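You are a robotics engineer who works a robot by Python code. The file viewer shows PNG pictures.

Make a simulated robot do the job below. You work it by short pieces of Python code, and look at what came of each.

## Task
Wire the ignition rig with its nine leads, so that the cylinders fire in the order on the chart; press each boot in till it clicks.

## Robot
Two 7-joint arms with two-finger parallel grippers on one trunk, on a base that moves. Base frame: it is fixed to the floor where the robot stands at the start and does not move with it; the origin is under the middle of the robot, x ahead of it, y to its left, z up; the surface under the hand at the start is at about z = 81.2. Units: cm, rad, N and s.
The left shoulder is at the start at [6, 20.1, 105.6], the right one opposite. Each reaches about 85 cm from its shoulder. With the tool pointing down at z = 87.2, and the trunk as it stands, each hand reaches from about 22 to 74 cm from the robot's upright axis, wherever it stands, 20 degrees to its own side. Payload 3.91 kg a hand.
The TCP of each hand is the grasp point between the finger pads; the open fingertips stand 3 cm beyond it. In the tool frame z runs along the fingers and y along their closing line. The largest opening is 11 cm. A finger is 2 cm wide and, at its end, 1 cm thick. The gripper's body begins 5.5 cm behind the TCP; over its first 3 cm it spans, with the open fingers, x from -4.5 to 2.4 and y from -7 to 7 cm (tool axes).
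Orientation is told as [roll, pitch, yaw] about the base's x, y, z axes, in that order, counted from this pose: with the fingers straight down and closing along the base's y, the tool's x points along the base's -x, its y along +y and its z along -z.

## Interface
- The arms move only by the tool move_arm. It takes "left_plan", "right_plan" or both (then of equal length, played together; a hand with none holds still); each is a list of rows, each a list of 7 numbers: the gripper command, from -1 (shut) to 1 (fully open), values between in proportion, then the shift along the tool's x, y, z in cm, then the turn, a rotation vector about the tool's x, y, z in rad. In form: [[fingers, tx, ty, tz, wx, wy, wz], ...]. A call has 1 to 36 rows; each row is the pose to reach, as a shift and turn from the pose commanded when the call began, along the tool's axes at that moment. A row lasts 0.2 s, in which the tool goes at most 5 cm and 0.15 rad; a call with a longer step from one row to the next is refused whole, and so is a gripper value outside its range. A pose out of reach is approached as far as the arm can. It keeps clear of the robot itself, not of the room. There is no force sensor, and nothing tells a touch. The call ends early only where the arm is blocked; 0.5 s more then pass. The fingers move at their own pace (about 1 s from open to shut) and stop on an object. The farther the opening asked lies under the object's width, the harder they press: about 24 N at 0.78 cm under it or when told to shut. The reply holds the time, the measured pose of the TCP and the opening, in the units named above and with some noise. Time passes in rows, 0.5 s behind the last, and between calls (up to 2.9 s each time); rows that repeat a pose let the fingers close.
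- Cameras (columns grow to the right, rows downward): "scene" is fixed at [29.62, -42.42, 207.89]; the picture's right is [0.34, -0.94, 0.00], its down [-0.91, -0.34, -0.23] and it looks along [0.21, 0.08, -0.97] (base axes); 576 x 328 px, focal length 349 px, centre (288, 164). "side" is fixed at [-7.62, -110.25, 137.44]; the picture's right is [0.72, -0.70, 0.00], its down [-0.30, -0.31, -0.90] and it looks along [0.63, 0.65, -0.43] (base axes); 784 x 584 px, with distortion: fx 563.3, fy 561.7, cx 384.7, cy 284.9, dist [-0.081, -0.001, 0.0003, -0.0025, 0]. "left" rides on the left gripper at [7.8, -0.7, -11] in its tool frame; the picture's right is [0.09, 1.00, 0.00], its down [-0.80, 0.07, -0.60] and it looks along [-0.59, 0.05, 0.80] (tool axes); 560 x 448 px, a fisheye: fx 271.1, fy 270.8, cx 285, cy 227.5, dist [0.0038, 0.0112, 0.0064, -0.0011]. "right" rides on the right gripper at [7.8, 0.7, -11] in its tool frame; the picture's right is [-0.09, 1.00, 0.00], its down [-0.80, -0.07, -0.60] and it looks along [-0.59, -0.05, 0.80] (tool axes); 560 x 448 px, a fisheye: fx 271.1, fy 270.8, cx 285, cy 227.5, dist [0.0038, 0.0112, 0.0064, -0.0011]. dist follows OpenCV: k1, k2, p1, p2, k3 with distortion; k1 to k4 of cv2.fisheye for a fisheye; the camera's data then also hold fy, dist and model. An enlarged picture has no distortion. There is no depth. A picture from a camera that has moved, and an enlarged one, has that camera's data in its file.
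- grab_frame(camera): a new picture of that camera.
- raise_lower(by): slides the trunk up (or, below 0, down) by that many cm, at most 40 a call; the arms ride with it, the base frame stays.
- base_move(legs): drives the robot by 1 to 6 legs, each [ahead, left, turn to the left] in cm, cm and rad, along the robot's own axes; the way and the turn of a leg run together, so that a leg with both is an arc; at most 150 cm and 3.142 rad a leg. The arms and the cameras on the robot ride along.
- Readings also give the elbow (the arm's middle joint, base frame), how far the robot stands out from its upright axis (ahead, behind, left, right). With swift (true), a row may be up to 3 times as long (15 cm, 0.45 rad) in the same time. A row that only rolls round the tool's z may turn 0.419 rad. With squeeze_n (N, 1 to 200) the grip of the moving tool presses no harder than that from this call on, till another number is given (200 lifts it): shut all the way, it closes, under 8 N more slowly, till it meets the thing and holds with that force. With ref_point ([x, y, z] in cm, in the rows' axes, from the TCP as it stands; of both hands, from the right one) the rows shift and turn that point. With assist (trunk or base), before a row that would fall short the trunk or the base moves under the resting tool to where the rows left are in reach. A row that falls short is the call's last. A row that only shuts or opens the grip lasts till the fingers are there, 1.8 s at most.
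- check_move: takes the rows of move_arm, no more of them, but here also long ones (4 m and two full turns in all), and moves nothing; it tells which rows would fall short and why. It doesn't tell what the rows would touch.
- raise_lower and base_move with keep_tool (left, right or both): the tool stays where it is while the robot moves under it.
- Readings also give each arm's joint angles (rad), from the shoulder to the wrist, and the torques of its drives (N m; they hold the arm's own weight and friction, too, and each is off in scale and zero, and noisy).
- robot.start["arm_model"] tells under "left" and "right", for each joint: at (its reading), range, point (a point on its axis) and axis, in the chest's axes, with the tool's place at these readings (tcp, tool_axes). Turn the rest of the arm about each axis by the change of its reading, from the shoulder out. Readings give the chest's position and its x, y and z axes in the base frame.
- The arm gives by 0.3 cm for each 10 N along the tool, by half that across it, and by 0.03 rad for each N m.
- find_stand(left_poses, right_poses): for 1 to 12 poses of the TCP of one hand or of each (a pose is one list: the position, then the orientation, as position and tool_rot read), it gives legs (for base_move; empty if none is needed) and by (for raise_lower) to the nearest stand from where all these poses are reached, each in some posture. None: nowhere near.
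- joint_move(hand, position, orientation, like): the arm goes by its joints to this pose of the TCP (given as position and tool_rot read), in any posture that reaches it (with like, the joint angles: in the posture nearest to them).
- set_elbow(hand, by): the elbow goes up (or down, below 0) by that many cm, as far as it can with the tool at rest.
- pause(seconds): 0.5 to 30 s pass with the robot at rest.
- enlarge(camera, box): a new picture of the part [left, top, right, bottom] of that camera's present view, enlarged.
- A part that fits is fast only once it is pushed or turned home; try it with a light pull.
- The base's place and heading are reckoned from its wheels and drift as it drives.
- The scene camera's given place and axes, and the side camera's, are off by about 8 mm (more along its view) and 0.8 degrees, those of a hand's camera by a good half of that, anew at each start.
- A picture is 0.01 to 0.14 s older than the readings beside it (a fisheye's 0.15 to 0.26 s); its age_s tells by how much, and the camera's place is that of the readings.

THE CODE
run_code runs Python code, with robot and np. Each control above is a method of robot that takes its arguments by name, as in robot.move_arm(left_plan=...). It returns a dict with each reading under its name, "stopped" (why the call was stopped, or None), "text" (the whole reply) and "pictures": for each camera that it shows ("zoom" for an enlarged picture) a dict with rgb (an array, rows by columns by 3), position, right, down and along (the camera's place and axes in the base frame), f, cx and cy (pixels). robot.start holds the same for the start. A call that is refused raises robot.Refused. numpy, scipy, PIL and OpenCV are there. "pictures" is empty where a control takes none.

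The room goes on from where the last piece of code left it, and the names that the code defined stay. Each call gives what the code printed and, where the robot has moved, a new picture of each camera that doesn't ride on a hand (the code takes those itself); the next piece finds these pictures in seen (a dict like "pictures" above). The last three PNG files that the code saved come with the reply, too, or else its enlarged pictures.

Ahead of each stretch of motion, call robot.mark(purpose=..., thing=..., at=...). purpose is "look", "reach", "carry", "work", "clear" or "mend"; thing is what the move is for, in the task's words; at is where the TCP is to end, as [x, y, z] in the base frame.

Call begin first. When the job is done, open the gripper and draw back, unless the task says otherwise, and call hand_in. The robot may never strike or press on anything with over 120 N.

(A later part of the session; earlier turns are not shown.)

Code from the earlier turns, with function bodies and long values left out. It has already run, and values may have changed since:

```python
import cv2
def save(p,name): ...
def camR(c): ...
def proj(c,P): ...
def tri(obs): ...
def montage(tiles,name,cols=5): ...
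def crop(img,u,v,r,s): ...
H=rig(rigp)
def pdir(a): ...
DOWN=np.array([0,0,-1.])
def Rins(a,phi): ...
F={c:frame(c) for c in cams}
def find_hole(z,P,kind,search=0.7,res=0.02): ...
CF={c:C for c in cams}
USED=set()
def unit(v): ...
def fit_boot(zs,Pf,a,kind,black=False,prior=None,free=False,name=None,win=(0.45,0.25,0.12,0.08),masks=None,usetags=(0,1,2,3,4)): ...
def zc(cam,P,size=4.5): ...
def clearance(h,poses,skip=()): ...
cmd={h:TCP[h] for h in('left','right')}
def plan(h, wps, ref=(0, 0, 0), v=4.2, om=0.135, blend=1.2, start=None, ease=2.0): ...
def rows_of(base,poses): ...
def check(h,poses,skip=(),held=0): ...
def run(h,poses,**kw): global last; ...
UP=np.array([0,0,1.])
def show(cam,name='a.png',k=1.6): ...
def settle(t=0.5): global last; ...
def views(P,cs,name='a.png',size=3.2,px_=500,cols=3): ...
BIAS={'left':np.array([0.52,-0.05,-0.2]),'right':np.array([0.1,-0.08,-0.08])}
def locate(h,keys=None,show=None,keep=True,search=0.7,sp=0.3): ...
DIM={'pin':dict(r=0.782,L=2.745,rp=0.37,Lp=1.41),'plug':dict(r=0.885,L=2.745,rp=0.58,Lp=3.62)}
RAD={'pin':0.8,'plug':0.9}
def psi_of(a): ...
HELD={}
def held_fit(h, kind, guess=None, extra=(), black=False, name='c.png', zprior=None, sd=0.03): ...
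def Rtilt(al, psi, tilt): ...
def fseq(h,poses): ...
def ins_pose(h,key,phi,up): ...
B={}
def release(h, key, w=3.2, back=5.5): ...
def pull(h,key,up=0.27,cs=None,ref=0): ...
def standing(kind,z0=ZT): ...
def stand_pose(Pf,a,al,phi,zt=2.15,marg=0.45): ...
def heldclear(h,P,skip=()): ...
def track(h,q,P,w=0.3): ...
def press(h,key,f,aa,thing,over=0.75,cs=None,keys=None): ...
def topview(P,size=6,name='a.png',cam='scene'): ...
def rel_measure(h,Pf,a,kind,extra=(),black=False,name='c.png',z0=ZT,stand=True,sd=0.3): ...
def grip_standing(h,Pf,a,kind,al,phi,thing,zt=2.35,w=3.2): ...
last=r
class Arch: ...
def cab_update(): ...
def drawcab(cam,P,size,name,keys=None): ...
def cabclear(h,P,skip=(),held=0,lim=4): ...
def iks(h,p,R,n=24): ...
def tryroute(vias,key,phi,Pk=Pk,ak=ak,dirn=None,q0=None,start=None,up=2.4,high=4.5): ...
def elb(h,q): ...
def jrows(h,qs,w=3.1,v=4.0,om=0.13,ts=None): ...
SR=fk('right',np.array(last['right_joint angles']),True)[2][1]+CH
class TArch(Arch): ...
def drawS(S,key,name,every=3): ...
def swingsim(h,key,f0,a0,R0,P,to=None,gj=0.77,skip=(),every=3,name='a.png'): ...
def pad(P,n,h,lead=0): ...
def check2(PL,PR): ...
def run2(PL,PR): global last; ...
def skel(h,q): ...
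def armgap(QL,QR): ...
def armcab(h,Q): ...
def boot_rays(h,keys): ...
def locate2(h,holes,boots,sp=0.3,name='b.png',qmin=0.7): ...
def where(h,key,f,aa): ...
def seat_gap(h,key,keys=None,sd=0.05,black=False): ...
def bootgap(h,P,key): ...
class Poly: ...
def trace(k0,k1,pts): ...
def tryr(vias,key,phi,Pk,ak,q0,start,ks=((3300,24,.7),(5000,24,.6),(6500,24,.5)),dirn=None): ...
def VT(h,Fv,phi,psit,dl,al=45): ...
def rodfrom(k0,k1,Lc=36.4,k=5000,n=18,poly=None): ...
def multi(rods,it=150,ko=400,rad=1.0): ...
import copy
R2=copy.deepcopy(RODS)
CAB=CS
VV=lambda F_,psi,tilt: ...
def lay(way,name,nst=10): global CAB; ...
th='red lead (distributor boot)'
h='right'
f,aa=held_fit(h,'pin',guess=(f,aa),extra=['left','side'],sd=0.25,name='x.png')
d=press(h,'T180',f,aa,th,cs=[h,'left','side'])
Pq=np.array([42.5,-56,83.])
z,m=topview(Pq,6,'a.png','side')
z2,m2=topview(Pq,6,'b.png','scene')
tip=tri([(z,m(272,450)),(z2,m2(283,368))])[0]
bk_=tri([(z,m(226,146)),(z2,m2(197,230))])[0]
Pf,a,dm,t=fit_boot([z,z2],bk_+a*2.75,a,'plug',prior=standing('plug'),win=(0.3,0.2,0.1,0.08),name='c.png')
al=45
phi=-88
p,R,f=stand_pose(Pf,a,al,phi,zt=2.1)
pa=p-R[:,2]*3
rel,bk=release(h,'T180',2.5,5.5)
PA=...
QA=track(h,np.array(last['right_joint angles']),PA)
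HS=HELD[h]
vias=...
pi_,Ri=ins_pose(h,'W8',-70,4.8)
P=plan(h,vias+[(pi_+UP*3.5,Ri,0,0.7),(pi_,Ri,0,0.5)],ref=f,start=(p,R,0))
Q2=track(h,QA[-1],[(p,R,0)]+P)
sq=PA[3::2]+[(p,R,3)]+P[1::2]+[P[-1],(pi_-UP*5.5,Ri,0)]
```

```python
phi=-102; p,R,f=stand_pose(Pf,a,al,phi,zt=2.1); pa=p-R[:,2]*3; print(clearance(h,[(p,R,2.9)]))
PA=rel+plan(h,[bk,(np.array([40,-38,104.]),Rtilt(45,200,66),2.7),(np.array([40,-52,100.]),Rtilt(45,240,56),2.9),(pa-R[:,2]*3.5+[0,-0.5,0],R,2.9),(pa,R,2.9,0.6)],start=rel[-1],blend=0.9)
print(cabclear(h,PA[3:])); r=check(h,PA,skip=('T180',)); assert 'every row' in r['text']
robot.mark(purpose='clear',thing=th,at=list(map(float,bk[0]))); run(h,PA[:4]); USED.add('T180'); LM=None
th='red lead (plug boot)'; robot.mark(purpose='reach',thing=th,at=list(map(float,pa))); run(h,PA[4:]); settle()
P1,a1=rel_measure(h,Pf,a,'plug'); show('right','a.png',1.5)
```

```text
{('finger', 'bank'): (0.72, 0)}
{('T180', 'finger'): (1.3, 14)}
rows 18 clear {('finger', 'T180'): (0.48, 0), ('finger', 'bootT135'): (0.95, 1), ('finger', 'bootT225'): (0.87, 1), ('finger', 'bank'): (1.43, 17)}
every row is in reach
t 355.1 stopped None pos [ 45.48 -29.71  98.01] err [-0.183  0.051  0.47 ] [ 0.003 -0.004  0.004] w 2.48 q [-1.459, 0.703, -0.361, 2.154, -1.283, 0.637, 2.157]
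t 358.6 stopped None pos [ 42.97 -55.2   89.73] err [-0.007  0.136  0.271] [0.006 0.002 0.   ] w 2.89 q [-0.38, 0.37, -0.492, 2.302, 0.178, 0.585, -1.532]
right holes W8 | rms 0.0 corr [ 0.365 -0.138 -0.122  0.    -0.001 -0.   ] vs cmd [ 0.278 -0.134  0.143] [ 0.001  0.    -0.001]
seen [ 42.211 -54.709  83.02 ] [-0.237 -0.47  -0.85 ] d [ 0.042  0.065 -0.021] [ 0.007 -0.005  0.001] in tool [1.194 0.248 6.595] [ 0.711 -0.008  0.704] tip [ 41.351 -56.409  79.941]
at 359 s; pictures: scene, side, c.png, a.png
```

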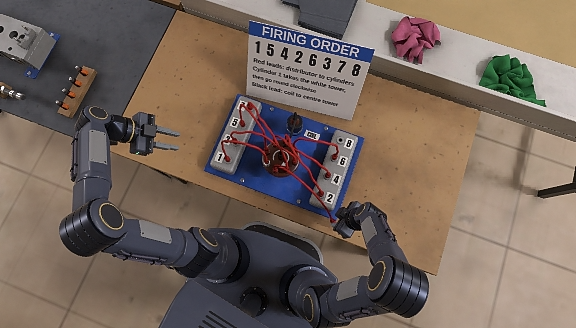

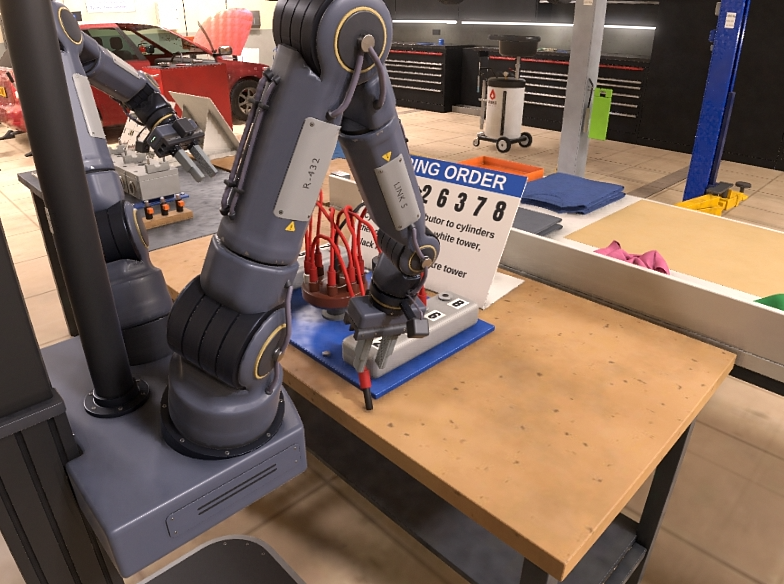

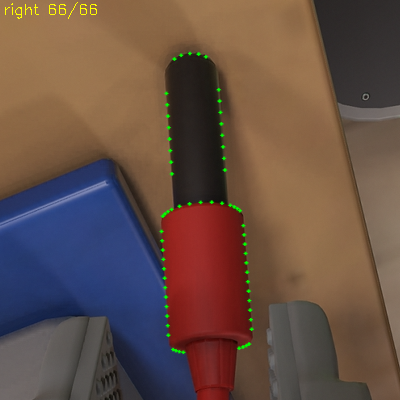

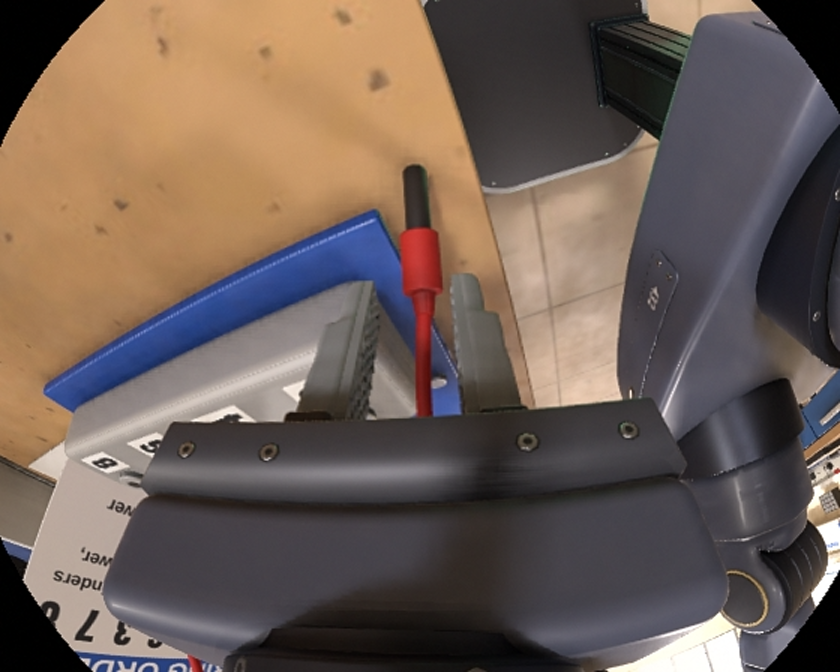

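```python
p,R,f=grip_standing(h,P1,a1,'plug',al,phi,th,w=2.8,zt=2.1); print(last[h+'_width']); settle(); locate(h,keys=[]); f1,aa1=held_fit(h,'plug',sd=0.1,extra=['side'])
HELD[h]=(f1,aa1,'plug')
vias=[(p+[-0.3,-0.5,5],R,0),VT(h,[45,-53,103],-98,-105,38),VT(h,[53,-45,116],-92,-80,50),VT(h,[66,-38.5,115],-86,-40,45),VT(h,[72,-42.5,104],-86,-40,18)]
pi_,Ri=ins_pose(h,'W8',-88,4.8); P=plan(h,vias+[(pi_+UP*3.5+[0.4,0.6,0],Ri,0,0.7),(pi_,Ri,0,0.5)],ref=f); r=check(h,P,held=1.65); print(heldclear(h,P),cabclear(h,P,skip=('T180',),held=1.65),clearance(h,[(pi_-UP*5,Ri,3.2)],('W8',)))
R3=copy.deepcopy(R2); R3['T180']=Arch(H['T180'],DOWN,Pf,a,k=5000); S=[]; seq=[(Pf,a)]+fseq(h,P)+[(H['W8']+UP*2.4,DOWN),(H['W8'],DOWN)]; Fs=[]
for (f0,a0),(f1_,a1_) in zip(seq,seq[1:]):
    for t in (0.25,0.5,0.75,1): R3['T180'].ends(H['T180'],DOWN,f0*(1-t)+f1_*t,unit(a0*(1-t)+a1_*t)); multi(R3,40)
    S.append(R3['T180'].X.copy()); Fs.append(round(float(np.linalg.norm(R3['T180'].F))/100,1))
print(Fs); CS=CAB; CAB=R3; drawS(S,'T180','a.png',2); CAB=CS
```

```text
{('finger', 'bank'): (0.66, 2)}
t 360.8 stopped None pos [ 42.38 -54.04  86.56] err [-0.398  0.39  -0.003] [ 0.002  0.    -0.002] w 1.68 q [-0.314, 0.476, -0.41, 2.342, 0.255, 0.433, -1.59]
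1.68
right holes  | rms 0.0 corr [ 0.286 -0.084 -0.242  0.     0.     0.   ] vs cmd [-0.216  0.286 -0.13 ] [ 0.001  0.002 -0.   ]
held face [ 1.532 -0.017  3.069] axis [0.742 0.019 0.67 ] alpha 47.9 d [ 0.263 -0.017 -0.299]
rows 25 clear {('finger', 'bank'): (1.16, 0)}
every row is in reach
{'W8': (0.9, 24)} {('T315', 'body'): (2.5, 24), ('T315', 'finger'): (4.0, 24)} {('finger', 'bank'): (0.73, 0), ('finger', 'W8'): (0.23, 0)}
[0.3, 0.2, 0.3, 0.4, 0.4, 0.4, 0.4, 0.4, 0.4, 0.3, 0.3, 0.3, 0.3, 0.3, 0.3, 0.3, 0.2, 0.2, 0.2, 0.2, 0.3, 0.8, 1.4, 1.7, 1.9, 2.6, 3.3]
at 361 s; pictures: scene, side, c.png, a.png
```

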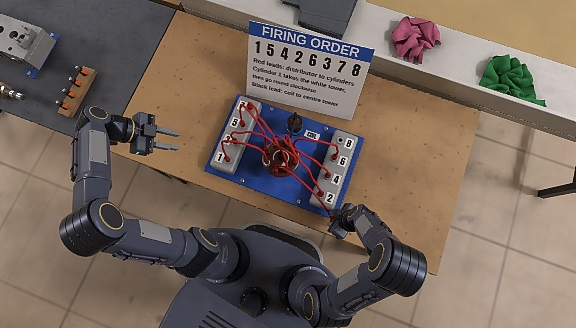

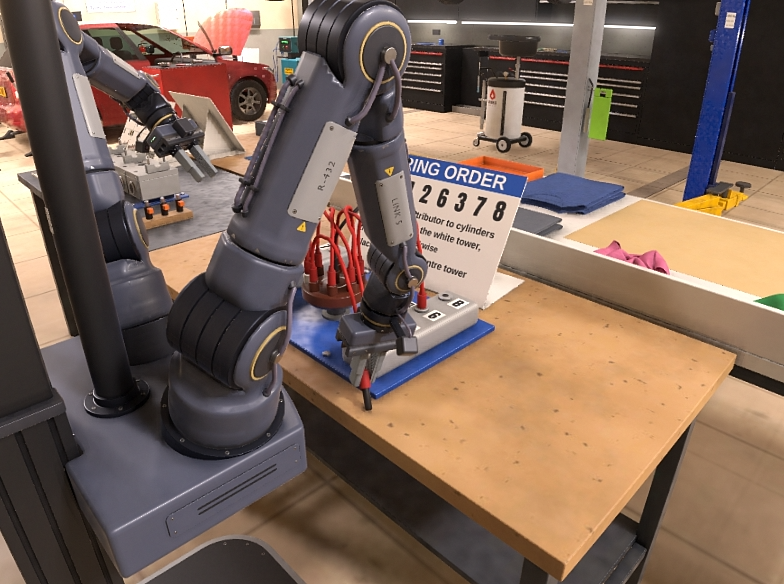

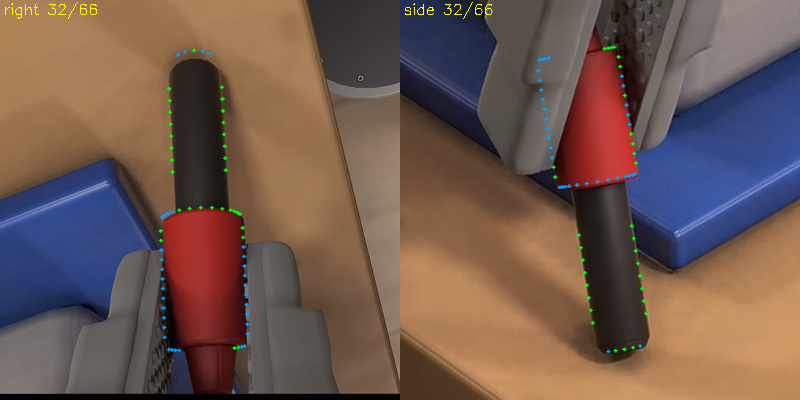

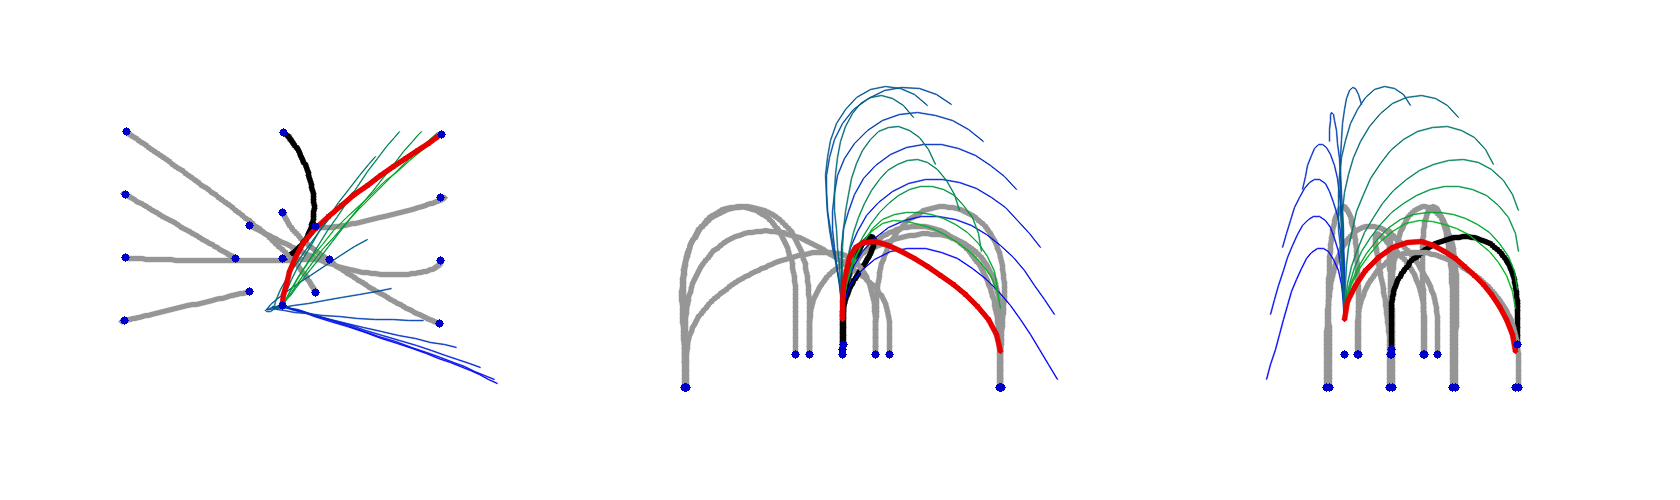

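```python
f1,aa1=held_fit(h,'plug',guess=(f,pdir(45)),sd=0.1,name='x.png'); HELD[h]=(f1+[-0.07,0,0.12],aa1,'plug')
vias=[(p+[-0.3,-0.5,5],R,0),VT(h,[45,-53,103],-98,-105,38),VT(h,[53,-44,116.5],-92,-78,50),VT(h,[67,-36,115],-86,-30,45),VT(h,[73,-39.5,104],-86,-35,20)]
pi_,Ri=ins_pose(h,'W8',-88,4.8); P=plan(h,vias+[(pi_+UP*3.5+[0.7,1.2,0],Ri,0,0.7),(pi_,Ri,0,0.5)],ref=f); r=check(h,P,held=1.65); print(heldclear(h,P),cabclear(h,P,skip=('T180',),held=1.65)); assert 'every row' in r['text']
robot.mark(purpose='carry',thing=th,at=list(map(float,P[-1][0]))); run(h,P); settle(); HOV=last
BIAS[h]=np.array([0.4,-0.35,-0.25]); v=locate2(h,['W8'],['W6','W4','W2'],name='x.png'); f,aa=held_fit(h,'plug',extra=['side'],sd=0.25); where(h,'W8',f,aa)
views(H['W8']+UP*3,[h,'side','scene'],size=4.5,name='a.png'); drawcab('scene',np.array([60,-29,95.]),18,'b.png',keys=['T135'])
```

```text
held face [ 1.393 -0.002  3.227] axis [0.707 0.002 0.707] alpha 45.0 d [ 0.125 -0.002 -0.141]
rows 26 clear {('finger', 'bank'): (1.17, 0)}
every row is in reach
{'W8': (0.9, 25)} {('T315', 'body'): (2.5, 25)}
t 367.0 stopped None pos [ 70.39 -47.91  95.01] err [-0.508  0.427  0.17 ] [ 0.001 -0.003  0.   ] w 1.68 q [0.063, 0.876, 0.016, 1.248, 0.478, 1.114, -1.892]
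right W8 W6 W4 W2 | rms 2.2 corr [ 0.485 -0.669 -0.439 -0.    -0.005 -0.002] vs cmd [-0.141 -0.184 -0.061]
held face [ 1.351 -0.004  3.318] axis [ 0.716 -0.001  0.698] alpha 45.7 d [ 0.028 -0.001 -0.029]
face [-0.107 -0.224  4.74 ] [ 0.013 -0.012 -1.   ] tip [-0.06  -0.269  1.12 ]
at 367 s; pictures: scene, side, c.png, a.png, b.png
```

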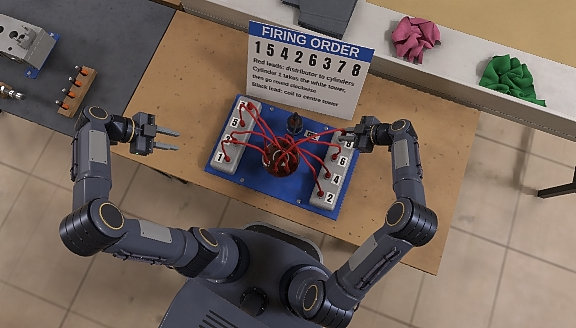

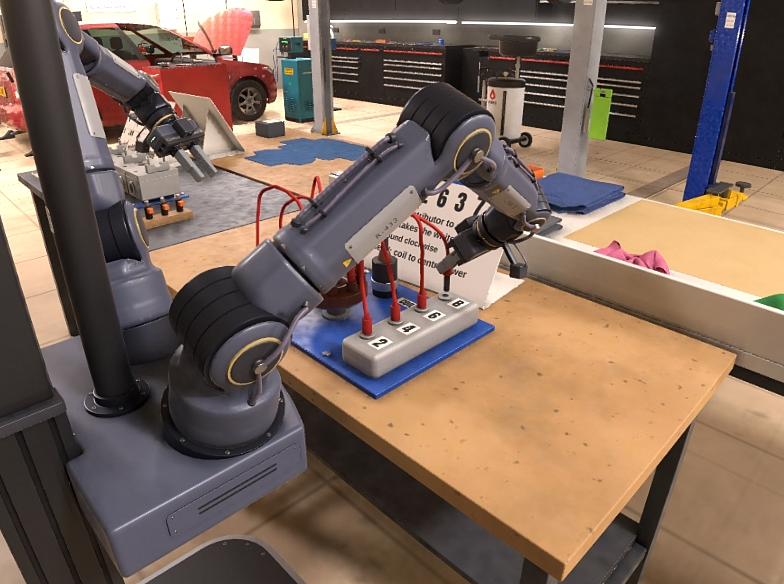

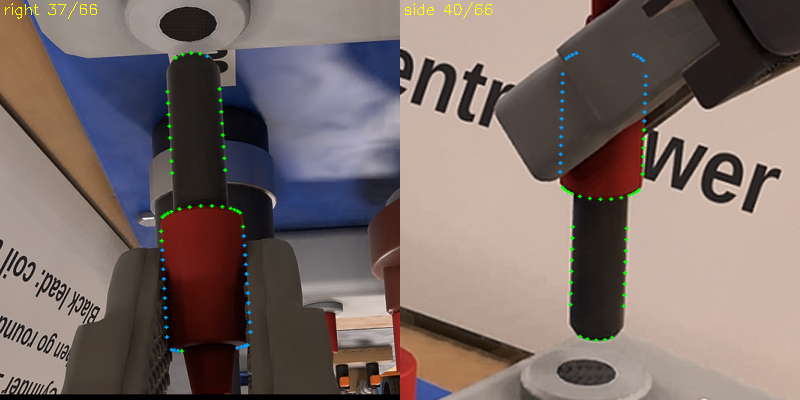

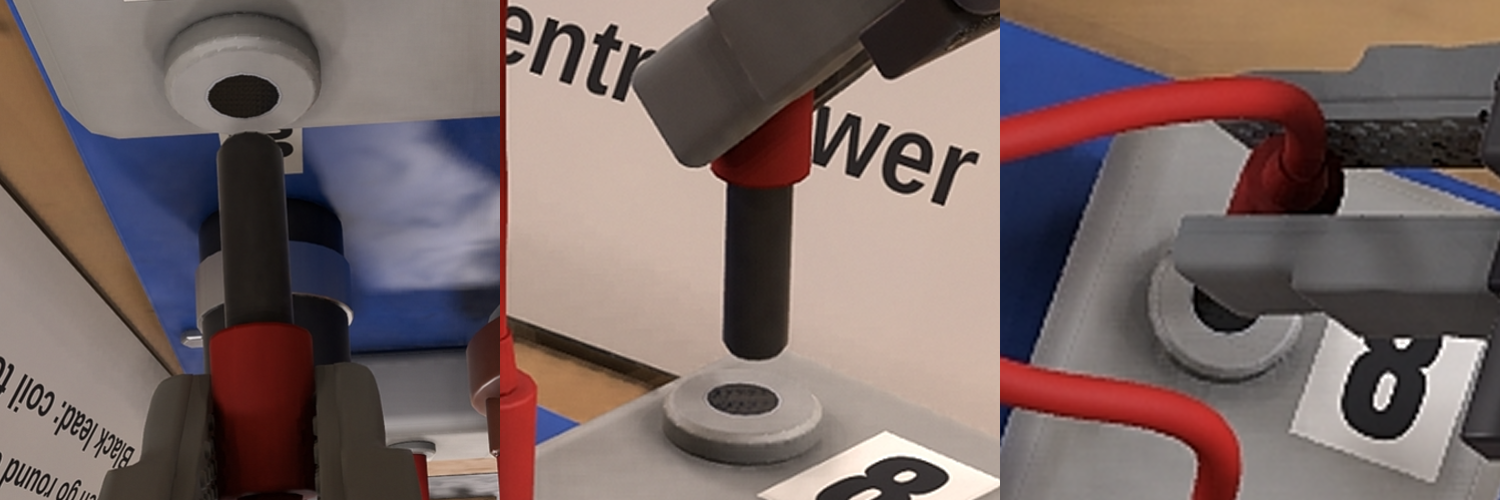

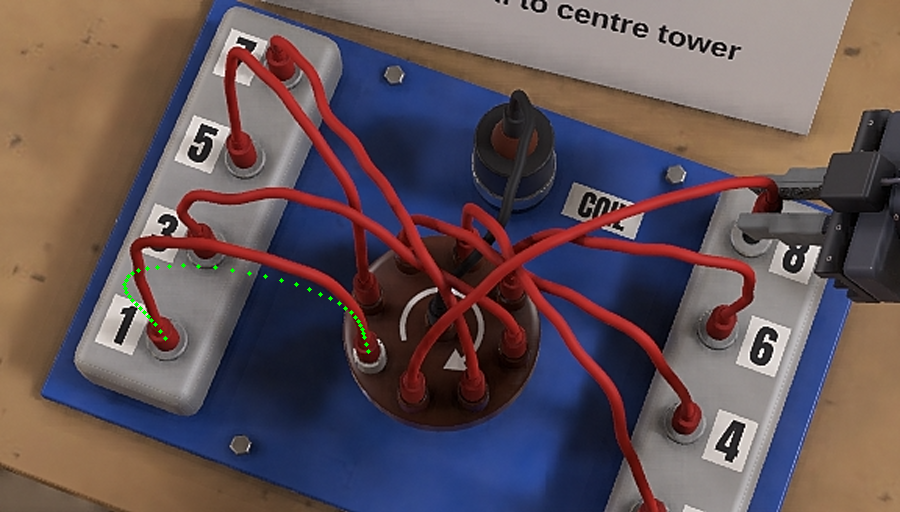

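```python
v=locate2(h,['W8'],['W6','W4','W2'],name='b.png')
for k,D in v['obs']:
    c_=CF[h](F[h]); d_=camR(c_).T@D; o=c_['position']; print(k,(o+d_*((H[k]-o)@d_))-H[k])
v=locate2(h,['W8'],['W6','W4'],name=None)
zs=zc('side',H['W8'],3); Qs,q_,rad_,t=find_hole(zs,H['W8'],'W',0.7); print('side hole',Qs-H['W8'],q_,rad_)
f2,aa2=held_fit(h,'plug',guess=(f,aa),extra=['side'],sd=0.25); where(h,'W8',f2,aa2)
```

```text
right W8 W6 W4 W2 | rms 1.8 corr [ 0.489 -0.656 -0.45  -0.    -0.005 -0.001] vs cmd [-0.137 -0.171 -0.072]
W8 [-0.003  0.005  0.008]
W6 [ 0.009 -0.007 -0.016]
W4 [-0.007 -0.009 -0.004]
W2 [0.001 0.012 0.017]
right W8 W6 W4 | rms 1.2 corr [ 0.492 -0.668 -0.449 -0.    -0.004 -0.003] vs cmd [-0.134 -0.182 -0.072]
side hole [-0.011 -0.012  0.   ] 1.0 0.6450573212647726
held face [ 1.353 -0.004  3.311] axis [ 0.716 -0.001  0.698] alpha 45.7 d [ 0.002  0.    -0.007]
face [-0.102 -0.227  4.733] [ 0.011 -0.011 -1.   ] tip [-0.063 -0.268  1.114]
at 367 s; pictures: b.png, c.png
```

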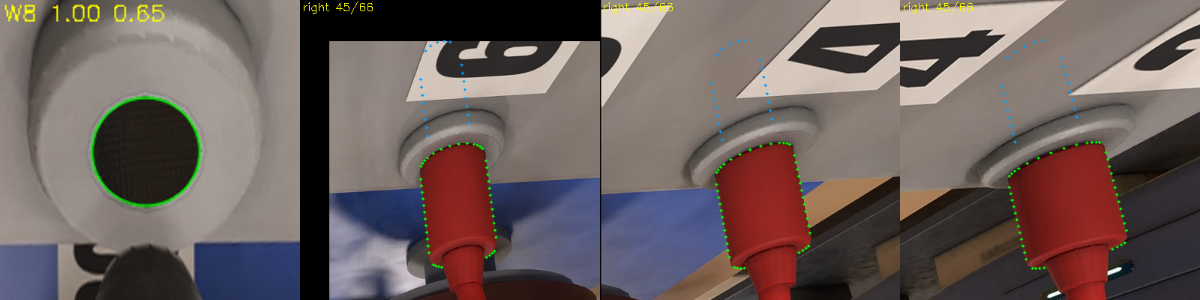

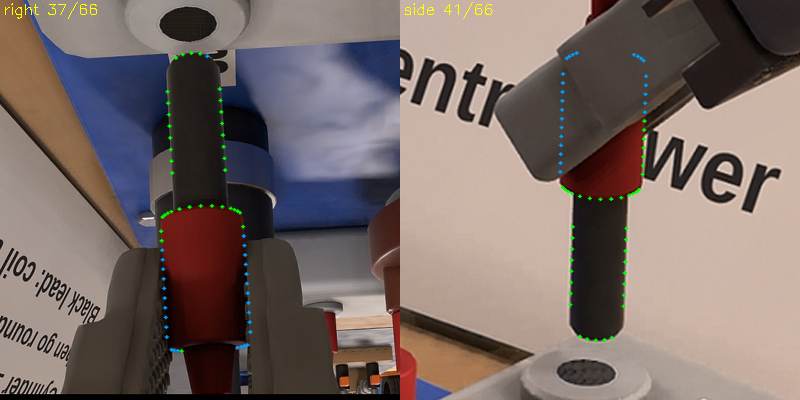

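```python
LM=([],['W6','W4','W2'])
d=press(h,'W8',f2,aa2,th,over=0.85,cs=[h,'side'])
if d[2]<0.15: pull(h,'W8',cs=[h,'side'])
```

```text
t 369.9 stopped None pos [ 70.52 -47.77  90.31] err [-0.382  0.56   1.141] [0.009 0.002 0.001] w 1.68 q [0.091, 0.976, 0.005, 1.227, 0.515, 1.073, -1.969]
right W6 W4 W2 | rms 1.7 corr [ 0.317 -0.335 -0.156  0.    -0.01   0.008] vs cmd [-0.067  0.211  0.892]
  face rel. seat [-0.061  0.234  0.051] force [-6.022 -7.101 29.515]
t 370.5 stopped None pos [ 70.53 -47.76  90.32] err [-0.372  0.57   0.031] [0.005 0.007 0.004] w 1.68 q [0.089, 0.969, 0.007, 1.236, 0.511, 1.07, -1.963]
right W6 W4 W2 | rms 1.9 corr [ 0.227 -0.243 -0.12   0.    -0.013  0.009] vs cmd [-0.071  0.234 -0.208]
  face rel. seat [-0.063  0.239  0.065] force [ 0.791  1.56  -1.55 ]
at 371 s; pictures: scene, side, a.png, b.png
```

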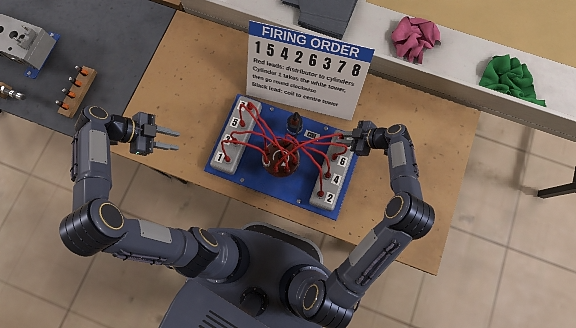

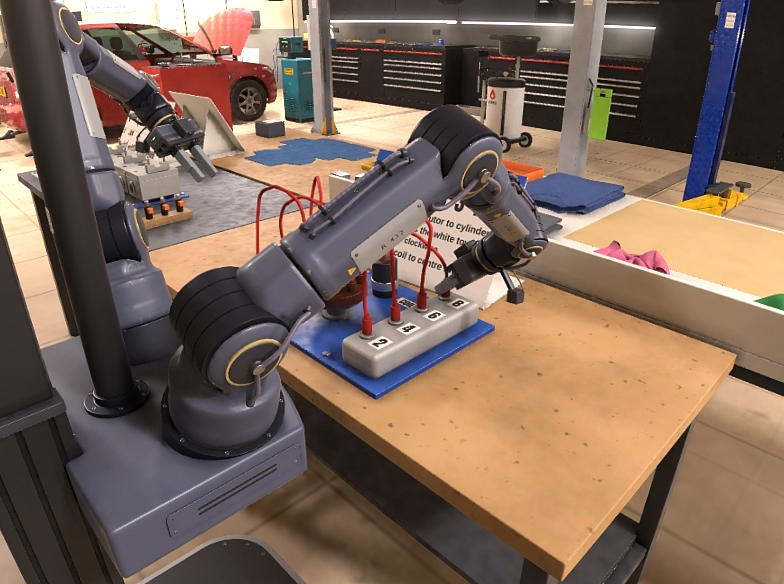

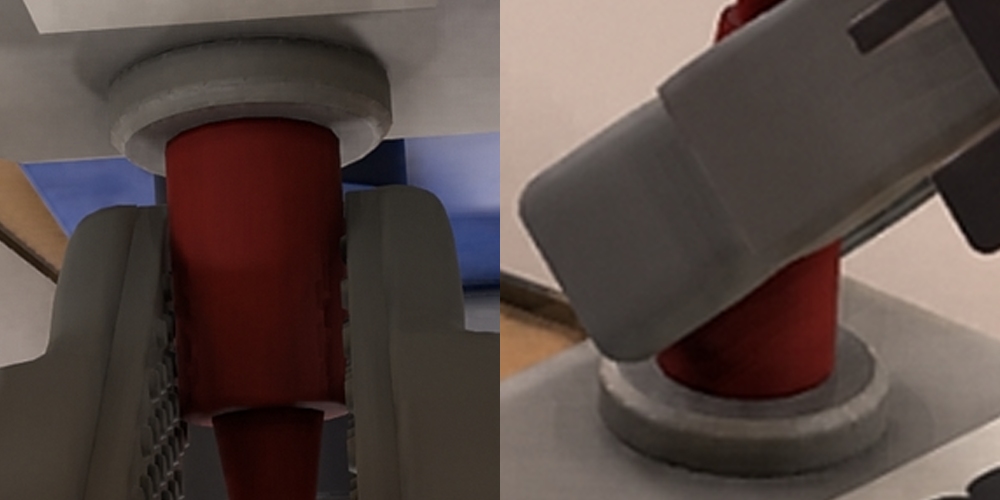

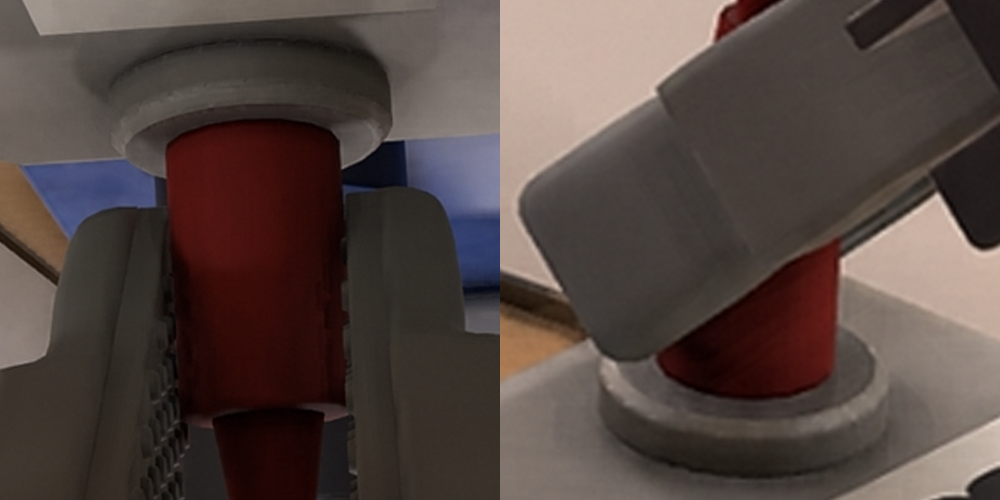

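```python
def seatz(cam,keys,name='a.png',cols=5):
    tiles=[]
    for k in keys:
        kind='plug' if k[0]=='W' else 'pin'; z=zc(cam,H[k]+UP*1.2,3.5); r0=unit((H[k]-z['position'])*[1,1,0])
        P_,a_,dm,tl=fit_boot([z],H[k],DOWN,kind,black=k in('TC','COIL'),prior=lambda P,aa:np.r_[(P-H[k])@r0/0.01,(aa-DOWN)/0.02],win=(0.35,0.2,0.1,0.06),usetags=(0,2,3))
        print(cam,k,'dz %.2f'%(P_-H[k])[2],np.round((P_-H[k])[:2],2),'tilt %.1f'%np.degrees(np.arccos(-a_[2]))); t=cv2.resize(tl[0],(320,320)); cv2.putText(t,k,(5,310),0,0.8,(255,255,0),2); tiles.append(t)
    montage(tiles,name,cols)
seatz('side',['W8','W6','W4','W2'])
views(H['W8']+UP*0.3,['side'],size=1.8,name='b.png'); views(H['W6']+UP*0.3,['side'],size=1.8,name='c.png')
```

```text
side W8 dz 0.00 [-0.01  0.01] tilt 0.6
side W6 dz -0.01 [ 0.01 -0.01] tilt 1.1
side W4 dz -0.00 [-0.02  0.02] tilt 0.6
side W2 dz 0.08 [-0.03  0.02] tilt 0.8
at 371 s; pictures: a.png, b.png, c.png
```

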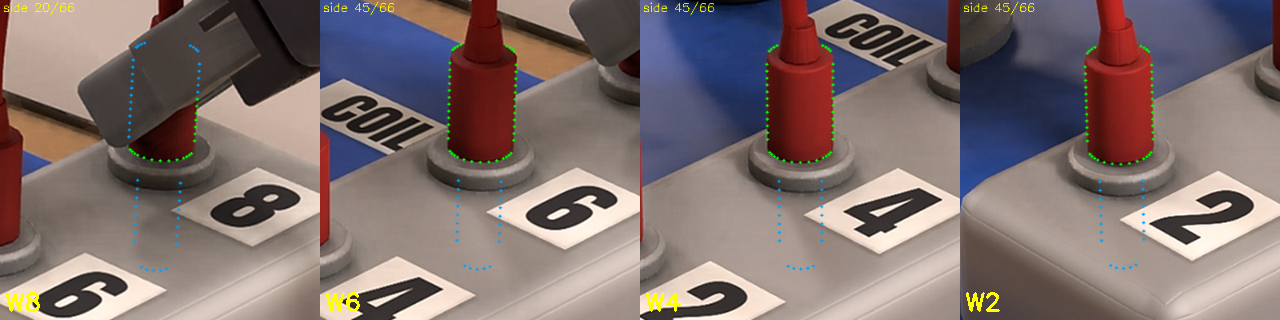

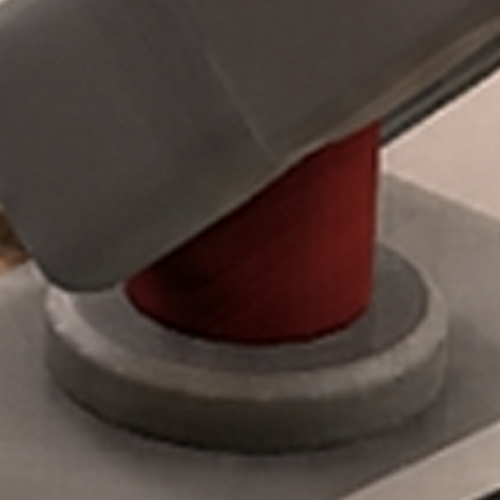

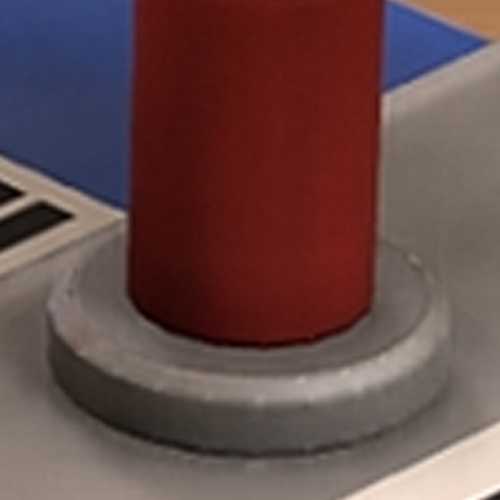

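```python
BIAS[h]=np.array([0.49,-0.62,-0.42]); CAB['T180']=R3['T180']
rel,bk=release(h,'W8',3.2,6.5)
PR=rel+plan(h,[bk,(np.array([64,-60,99.]),Rins(45,-92),3.6),(np.array([54,-61,99.]),Rins(45,-100),4.0)],start=rel[-1],blend=0.9); r=check(h,PR,skip=('W8',)); print(cabclear(h,PR[3:])); assert 'every row' in r['text']
robot.mark(purpose='clear',thing=th,at=list(map(float,PR[-1][0]))); run(h,PR); USED.add('W8'); settle()
locate2('right',[],['W2','W4','W6','W8','T225','T270'],name=None); show('right','b.png',1.7)
seatz('side',['W8','W6','W4','W2','T180','T225','T270','T315','COIL','TC'],name='a.png'); drawcab('scene',np.array([60,-29,93.]),19,'c.png',keys=['none'] if False else None) if False else None
z=zc('scene',np.array([60,-29,93.]),20); save(cv2.resize(z['rgb'],None,fx=1300/z['rgb'].shape[1],fy=1300/z['rgb'].shape[1],interpolation=cv2.INTER_CUBIC),'c.png')
```

```text
rows 10 clear {('finger', 'bank'): (1.06, 1), ('finger', 'W8'): (0.52, 0)}
every row is in reach
{('T180', 'finger'): (2.8, 0)}
t 373.5 stopped None pos [ 54.02 -60.71  99.2 ] err [0.02 0.29 0.2 ] [-0.001  0.009  0.004] w 3.95 q [0.312, 0.321, -0.073, 1.887, 0.539, 1.054, -2.101]
right W2 W4 W6 W8 T225 T270 | rms 3.7 corr [ 0.172 -0.295 -0.357 -0.003 -0.009 -0.005] vs cmd [ 0.093 -0.084 -0.13 ]
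side W8 dz -0.05 [-0.02  0.03] tilt 4.4
side W6 dz -0.01 [ 0.01 -0.01] tilt 0.5
side W4 dz -0.00 [-0.02  0.02] tilt 0.6
side W2 dz 0.09 [-0.02  0.02] tilt 1.2
side T180 dz -0.01 [ 0.04 -0.03] tilt 6.9
side T225 dz 0.02 [ 0.04 -0.03] tilt 0.8
side T270 dz -0.00 [-0.02  0.02] tilt 0.2
side T315 dz -0.01 [ 0.01 -0.01] tilt 1.4
side COIL dz -0.02 [ 0.02 -0.02] tilt 0.5
side TC dz -0.01 [ 0.04 -0.03] tilt 0.4
at 374 s; pictures: scene, side, b.png, a.png, c.png
```

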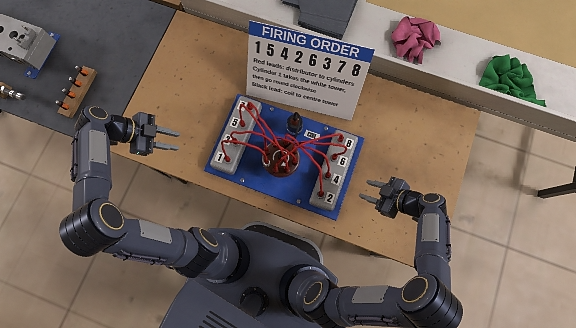

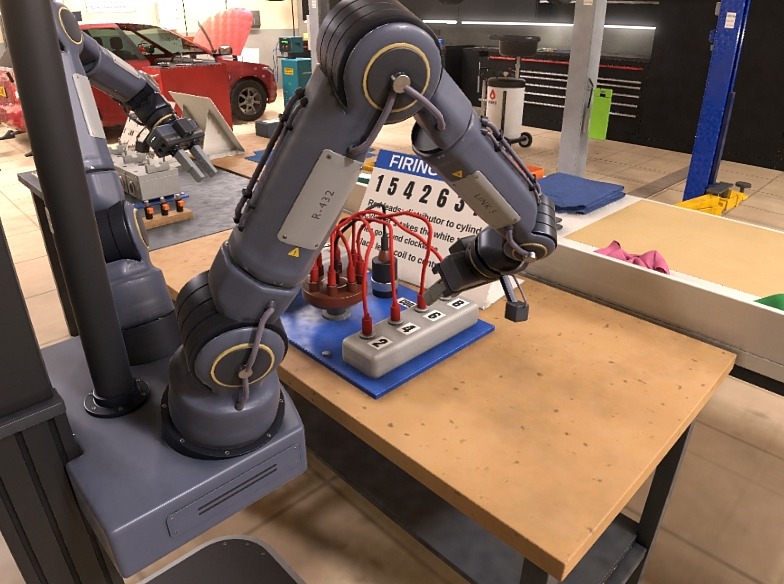

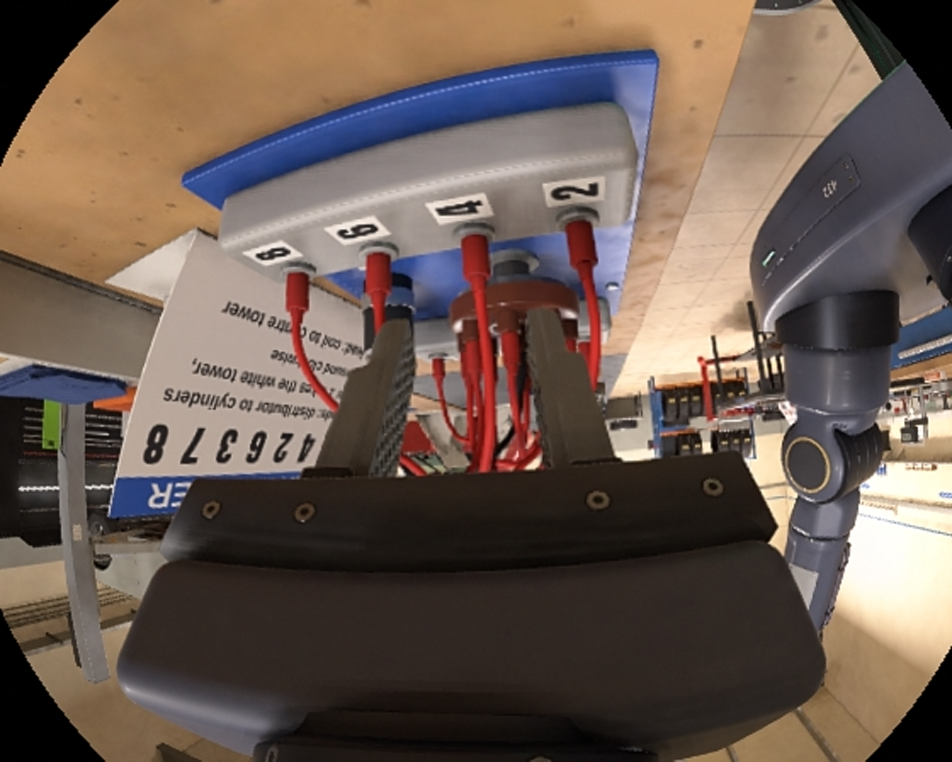

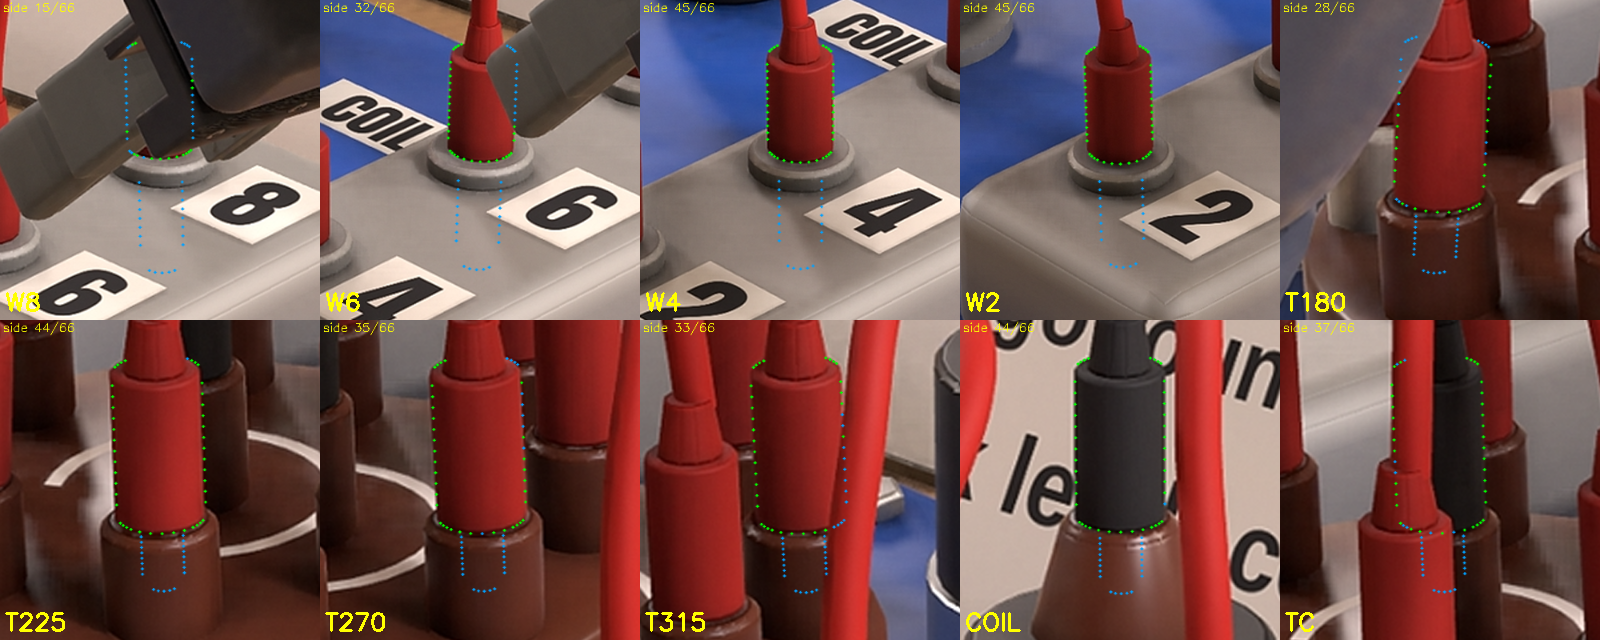

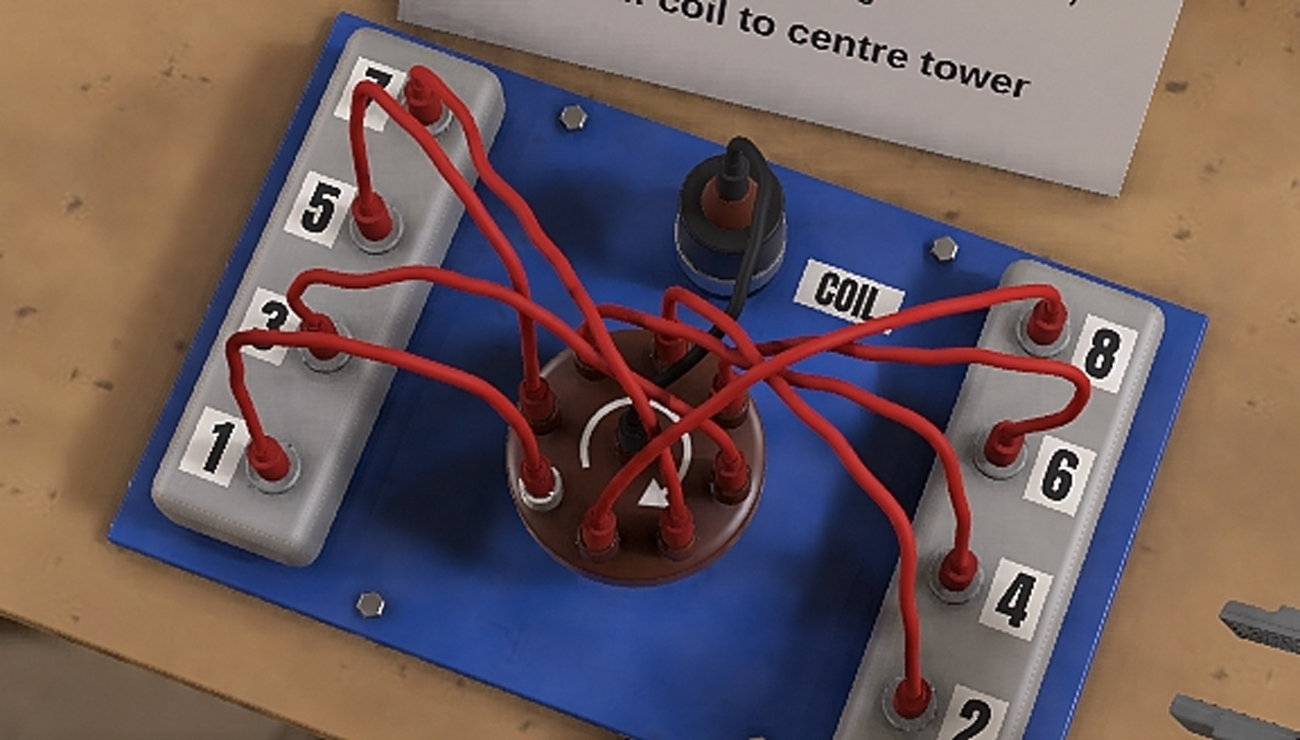

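```python
locate2('right',[],['W4','W6','W8','T270'],name=None); seatz('right',['W2','W4','W6','W8','T270','T315'],name='a.png',cols=6)
locate2('left',[],['W1','W3','W5','W7','T135','T90'],name=None); seatz('left',['W1','W3','W5','W7','T135','T90','T45','T180','T0','COIL'],name='b.png')
views(H['W2']+UP*0.3,['right','side'],size=1.8,name='c.png')
```

```text
right W4 W6 W8 T270 | rms 1.3 corr [ 0.297 -0.367 -0.254 -0.005 -0.003 -0.001] vs cmd [ 0.217 -0.156 -0.027]
right W2 dz 0.07 [-0.  0.] tilt 0.1
right W4 dz 0.01 [-0.01  0.  ] tilt 0.6
right W6 dz -0.01 [ 0.02 -0.01] tilt 0.9
right W8 dz -0.01 [-0.01  0.01] tilt 1.7
right T270 dz 0.01 [ 0. -0.] tilt 6.4
right T315 dz -0.16 [ 0.12 -0.03] tilt 8.3
left W1 W3 W5 W7 T135 T90 | rms 1.5 corr [ 0.482  0.12  -0.154 -0.001 -0.001 -0.001] vs cmd [-0.092  0.468 -0.081]
left W1 dz -0.01 [0. 0.] tilt 1.5
left W3 dz -0.00 [-0. -0.] tilt 0.9
left W5 dz 0.01 [0.02 0.02] tilt 0.3
left W7 dz 0.04 [ 0. -0.] tilt 3.3
left T135 dz 0.02 [-0.03 -0.01] tilt 0.5
left T90 dz -0.05 [0.01 0.01] tilt 0.6
left T45 dz -0.00 [0.02 0.01] tilt 0.9
left T180 dz 0.09 [0.02 0.  ] tilt 0.7
left T0 dz 0.02 [0.03 0.02] tilt 0.3
left COIL dz 0.02 [-0.01 -0.01] tilt 0.4
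at 374 s; pictures: a.png, b.png, c.png
```

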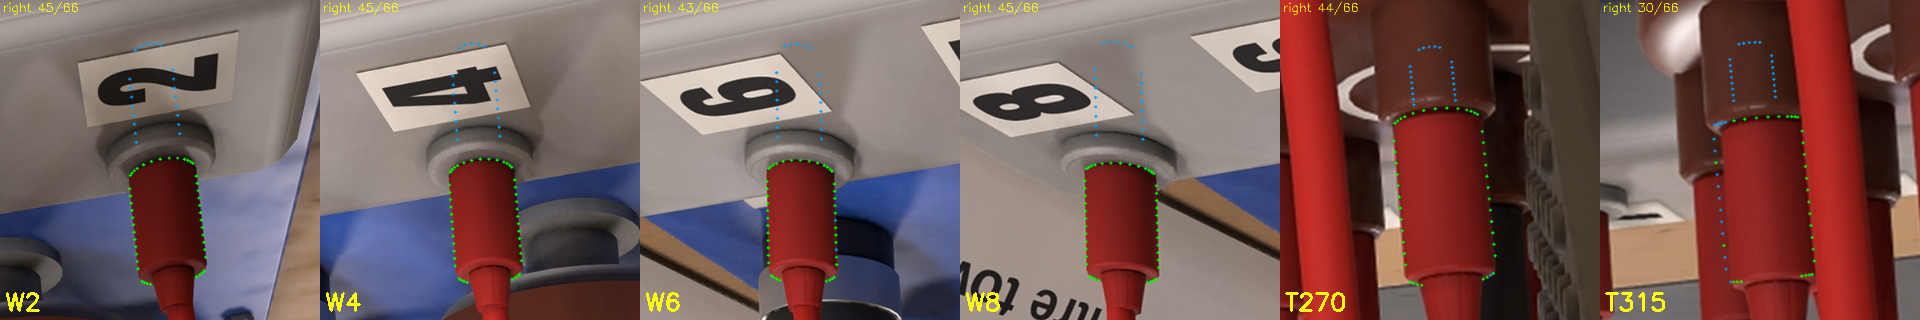

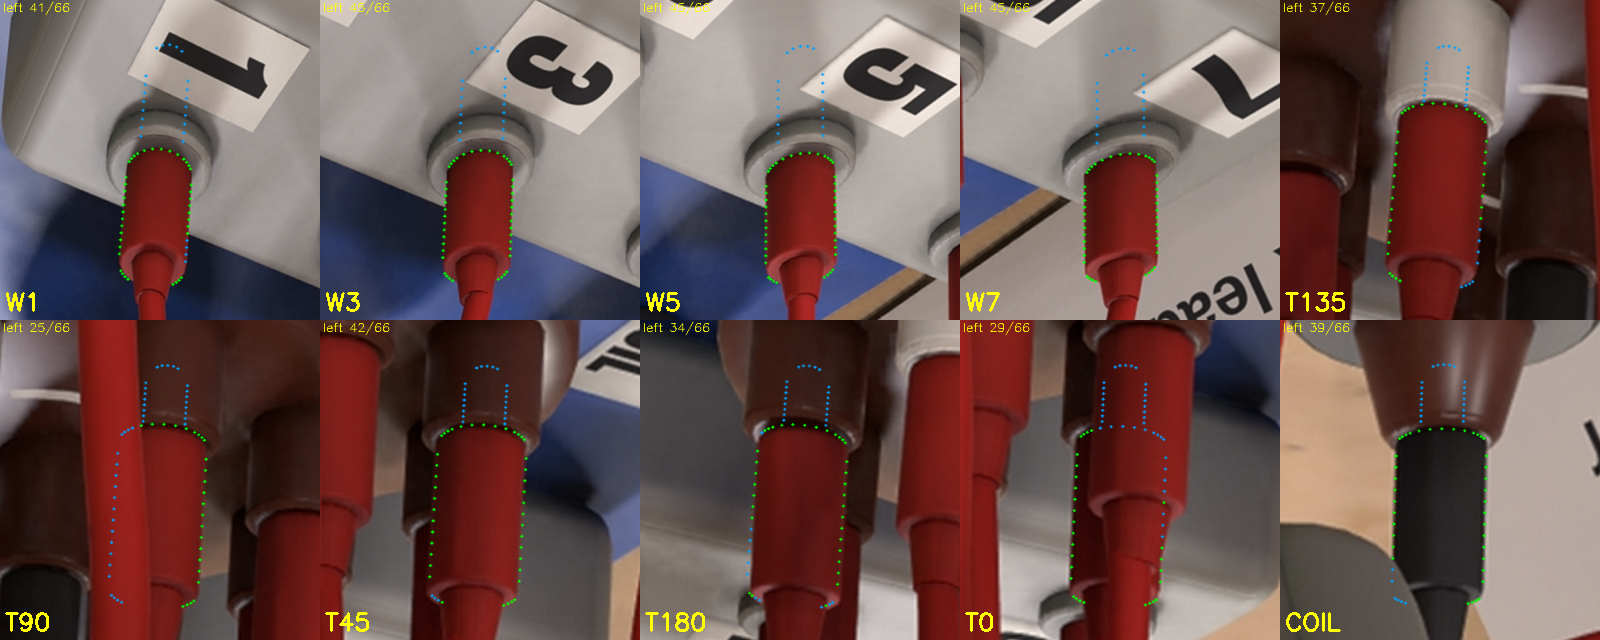

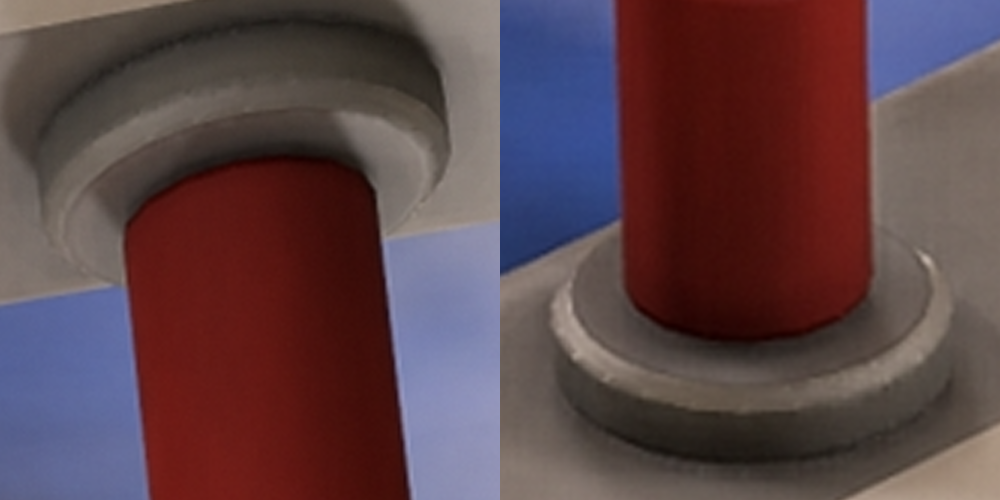

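```python
def closeups(pairs,name,size=1.7,cols=4,px_=420):
    ims=[]
    for cam,k in pairs:
        P_=H[k]+UP*0.3; z=zc(cam,P_,2.2); c_=proj(z,P_)[0]; px=z['f']/((P_-z['position'])@z['along']); kk=px_/2/(size*px); im=cv2.resize(crop(z['rgb'],c_[0],c_[1],size*px,kk),(px_,px_))
        im=np.clip((im/255.)**0.7*255,0,255).astype(np.uint8); rr=RAD['plug' if k[0]=='W' else 'pin']; v=unit((z['position']-H[k])*[1,1,0]); w_=np.cross(UP,v)
        for t in np.radians([-80,-60,-40,-20,0,20,40,60,80]):
            u=(proj(z,H[k]+rr*(np.cos(t)*v+np.sin(t)*w_))[0]-c_)*kk+px_/2; cv2.circle(im,(int(round(u[0])),int(round(u[1]))),1,(0,255,0),-1)
        cv2.putText(im,cam+' '+k,(5,20),0,0.7,(255,255,0),2); ims.append(im)
    montage(ims,name,cols)
closeups([('side','T180'),('side','T225'),('side','T270'),('side','W2'),('left','T180'),('left','T135'),('left','W7'),('left','W5')],'a.png')
closeups([('right','W2'),('right','W4'),('right','W6'),('right','W8'),('right','T270'),('right','T225'),('right','T180'),('right','W7')],'b.png')
```

```text
at 374 s; pictures: a.png, b.png
```

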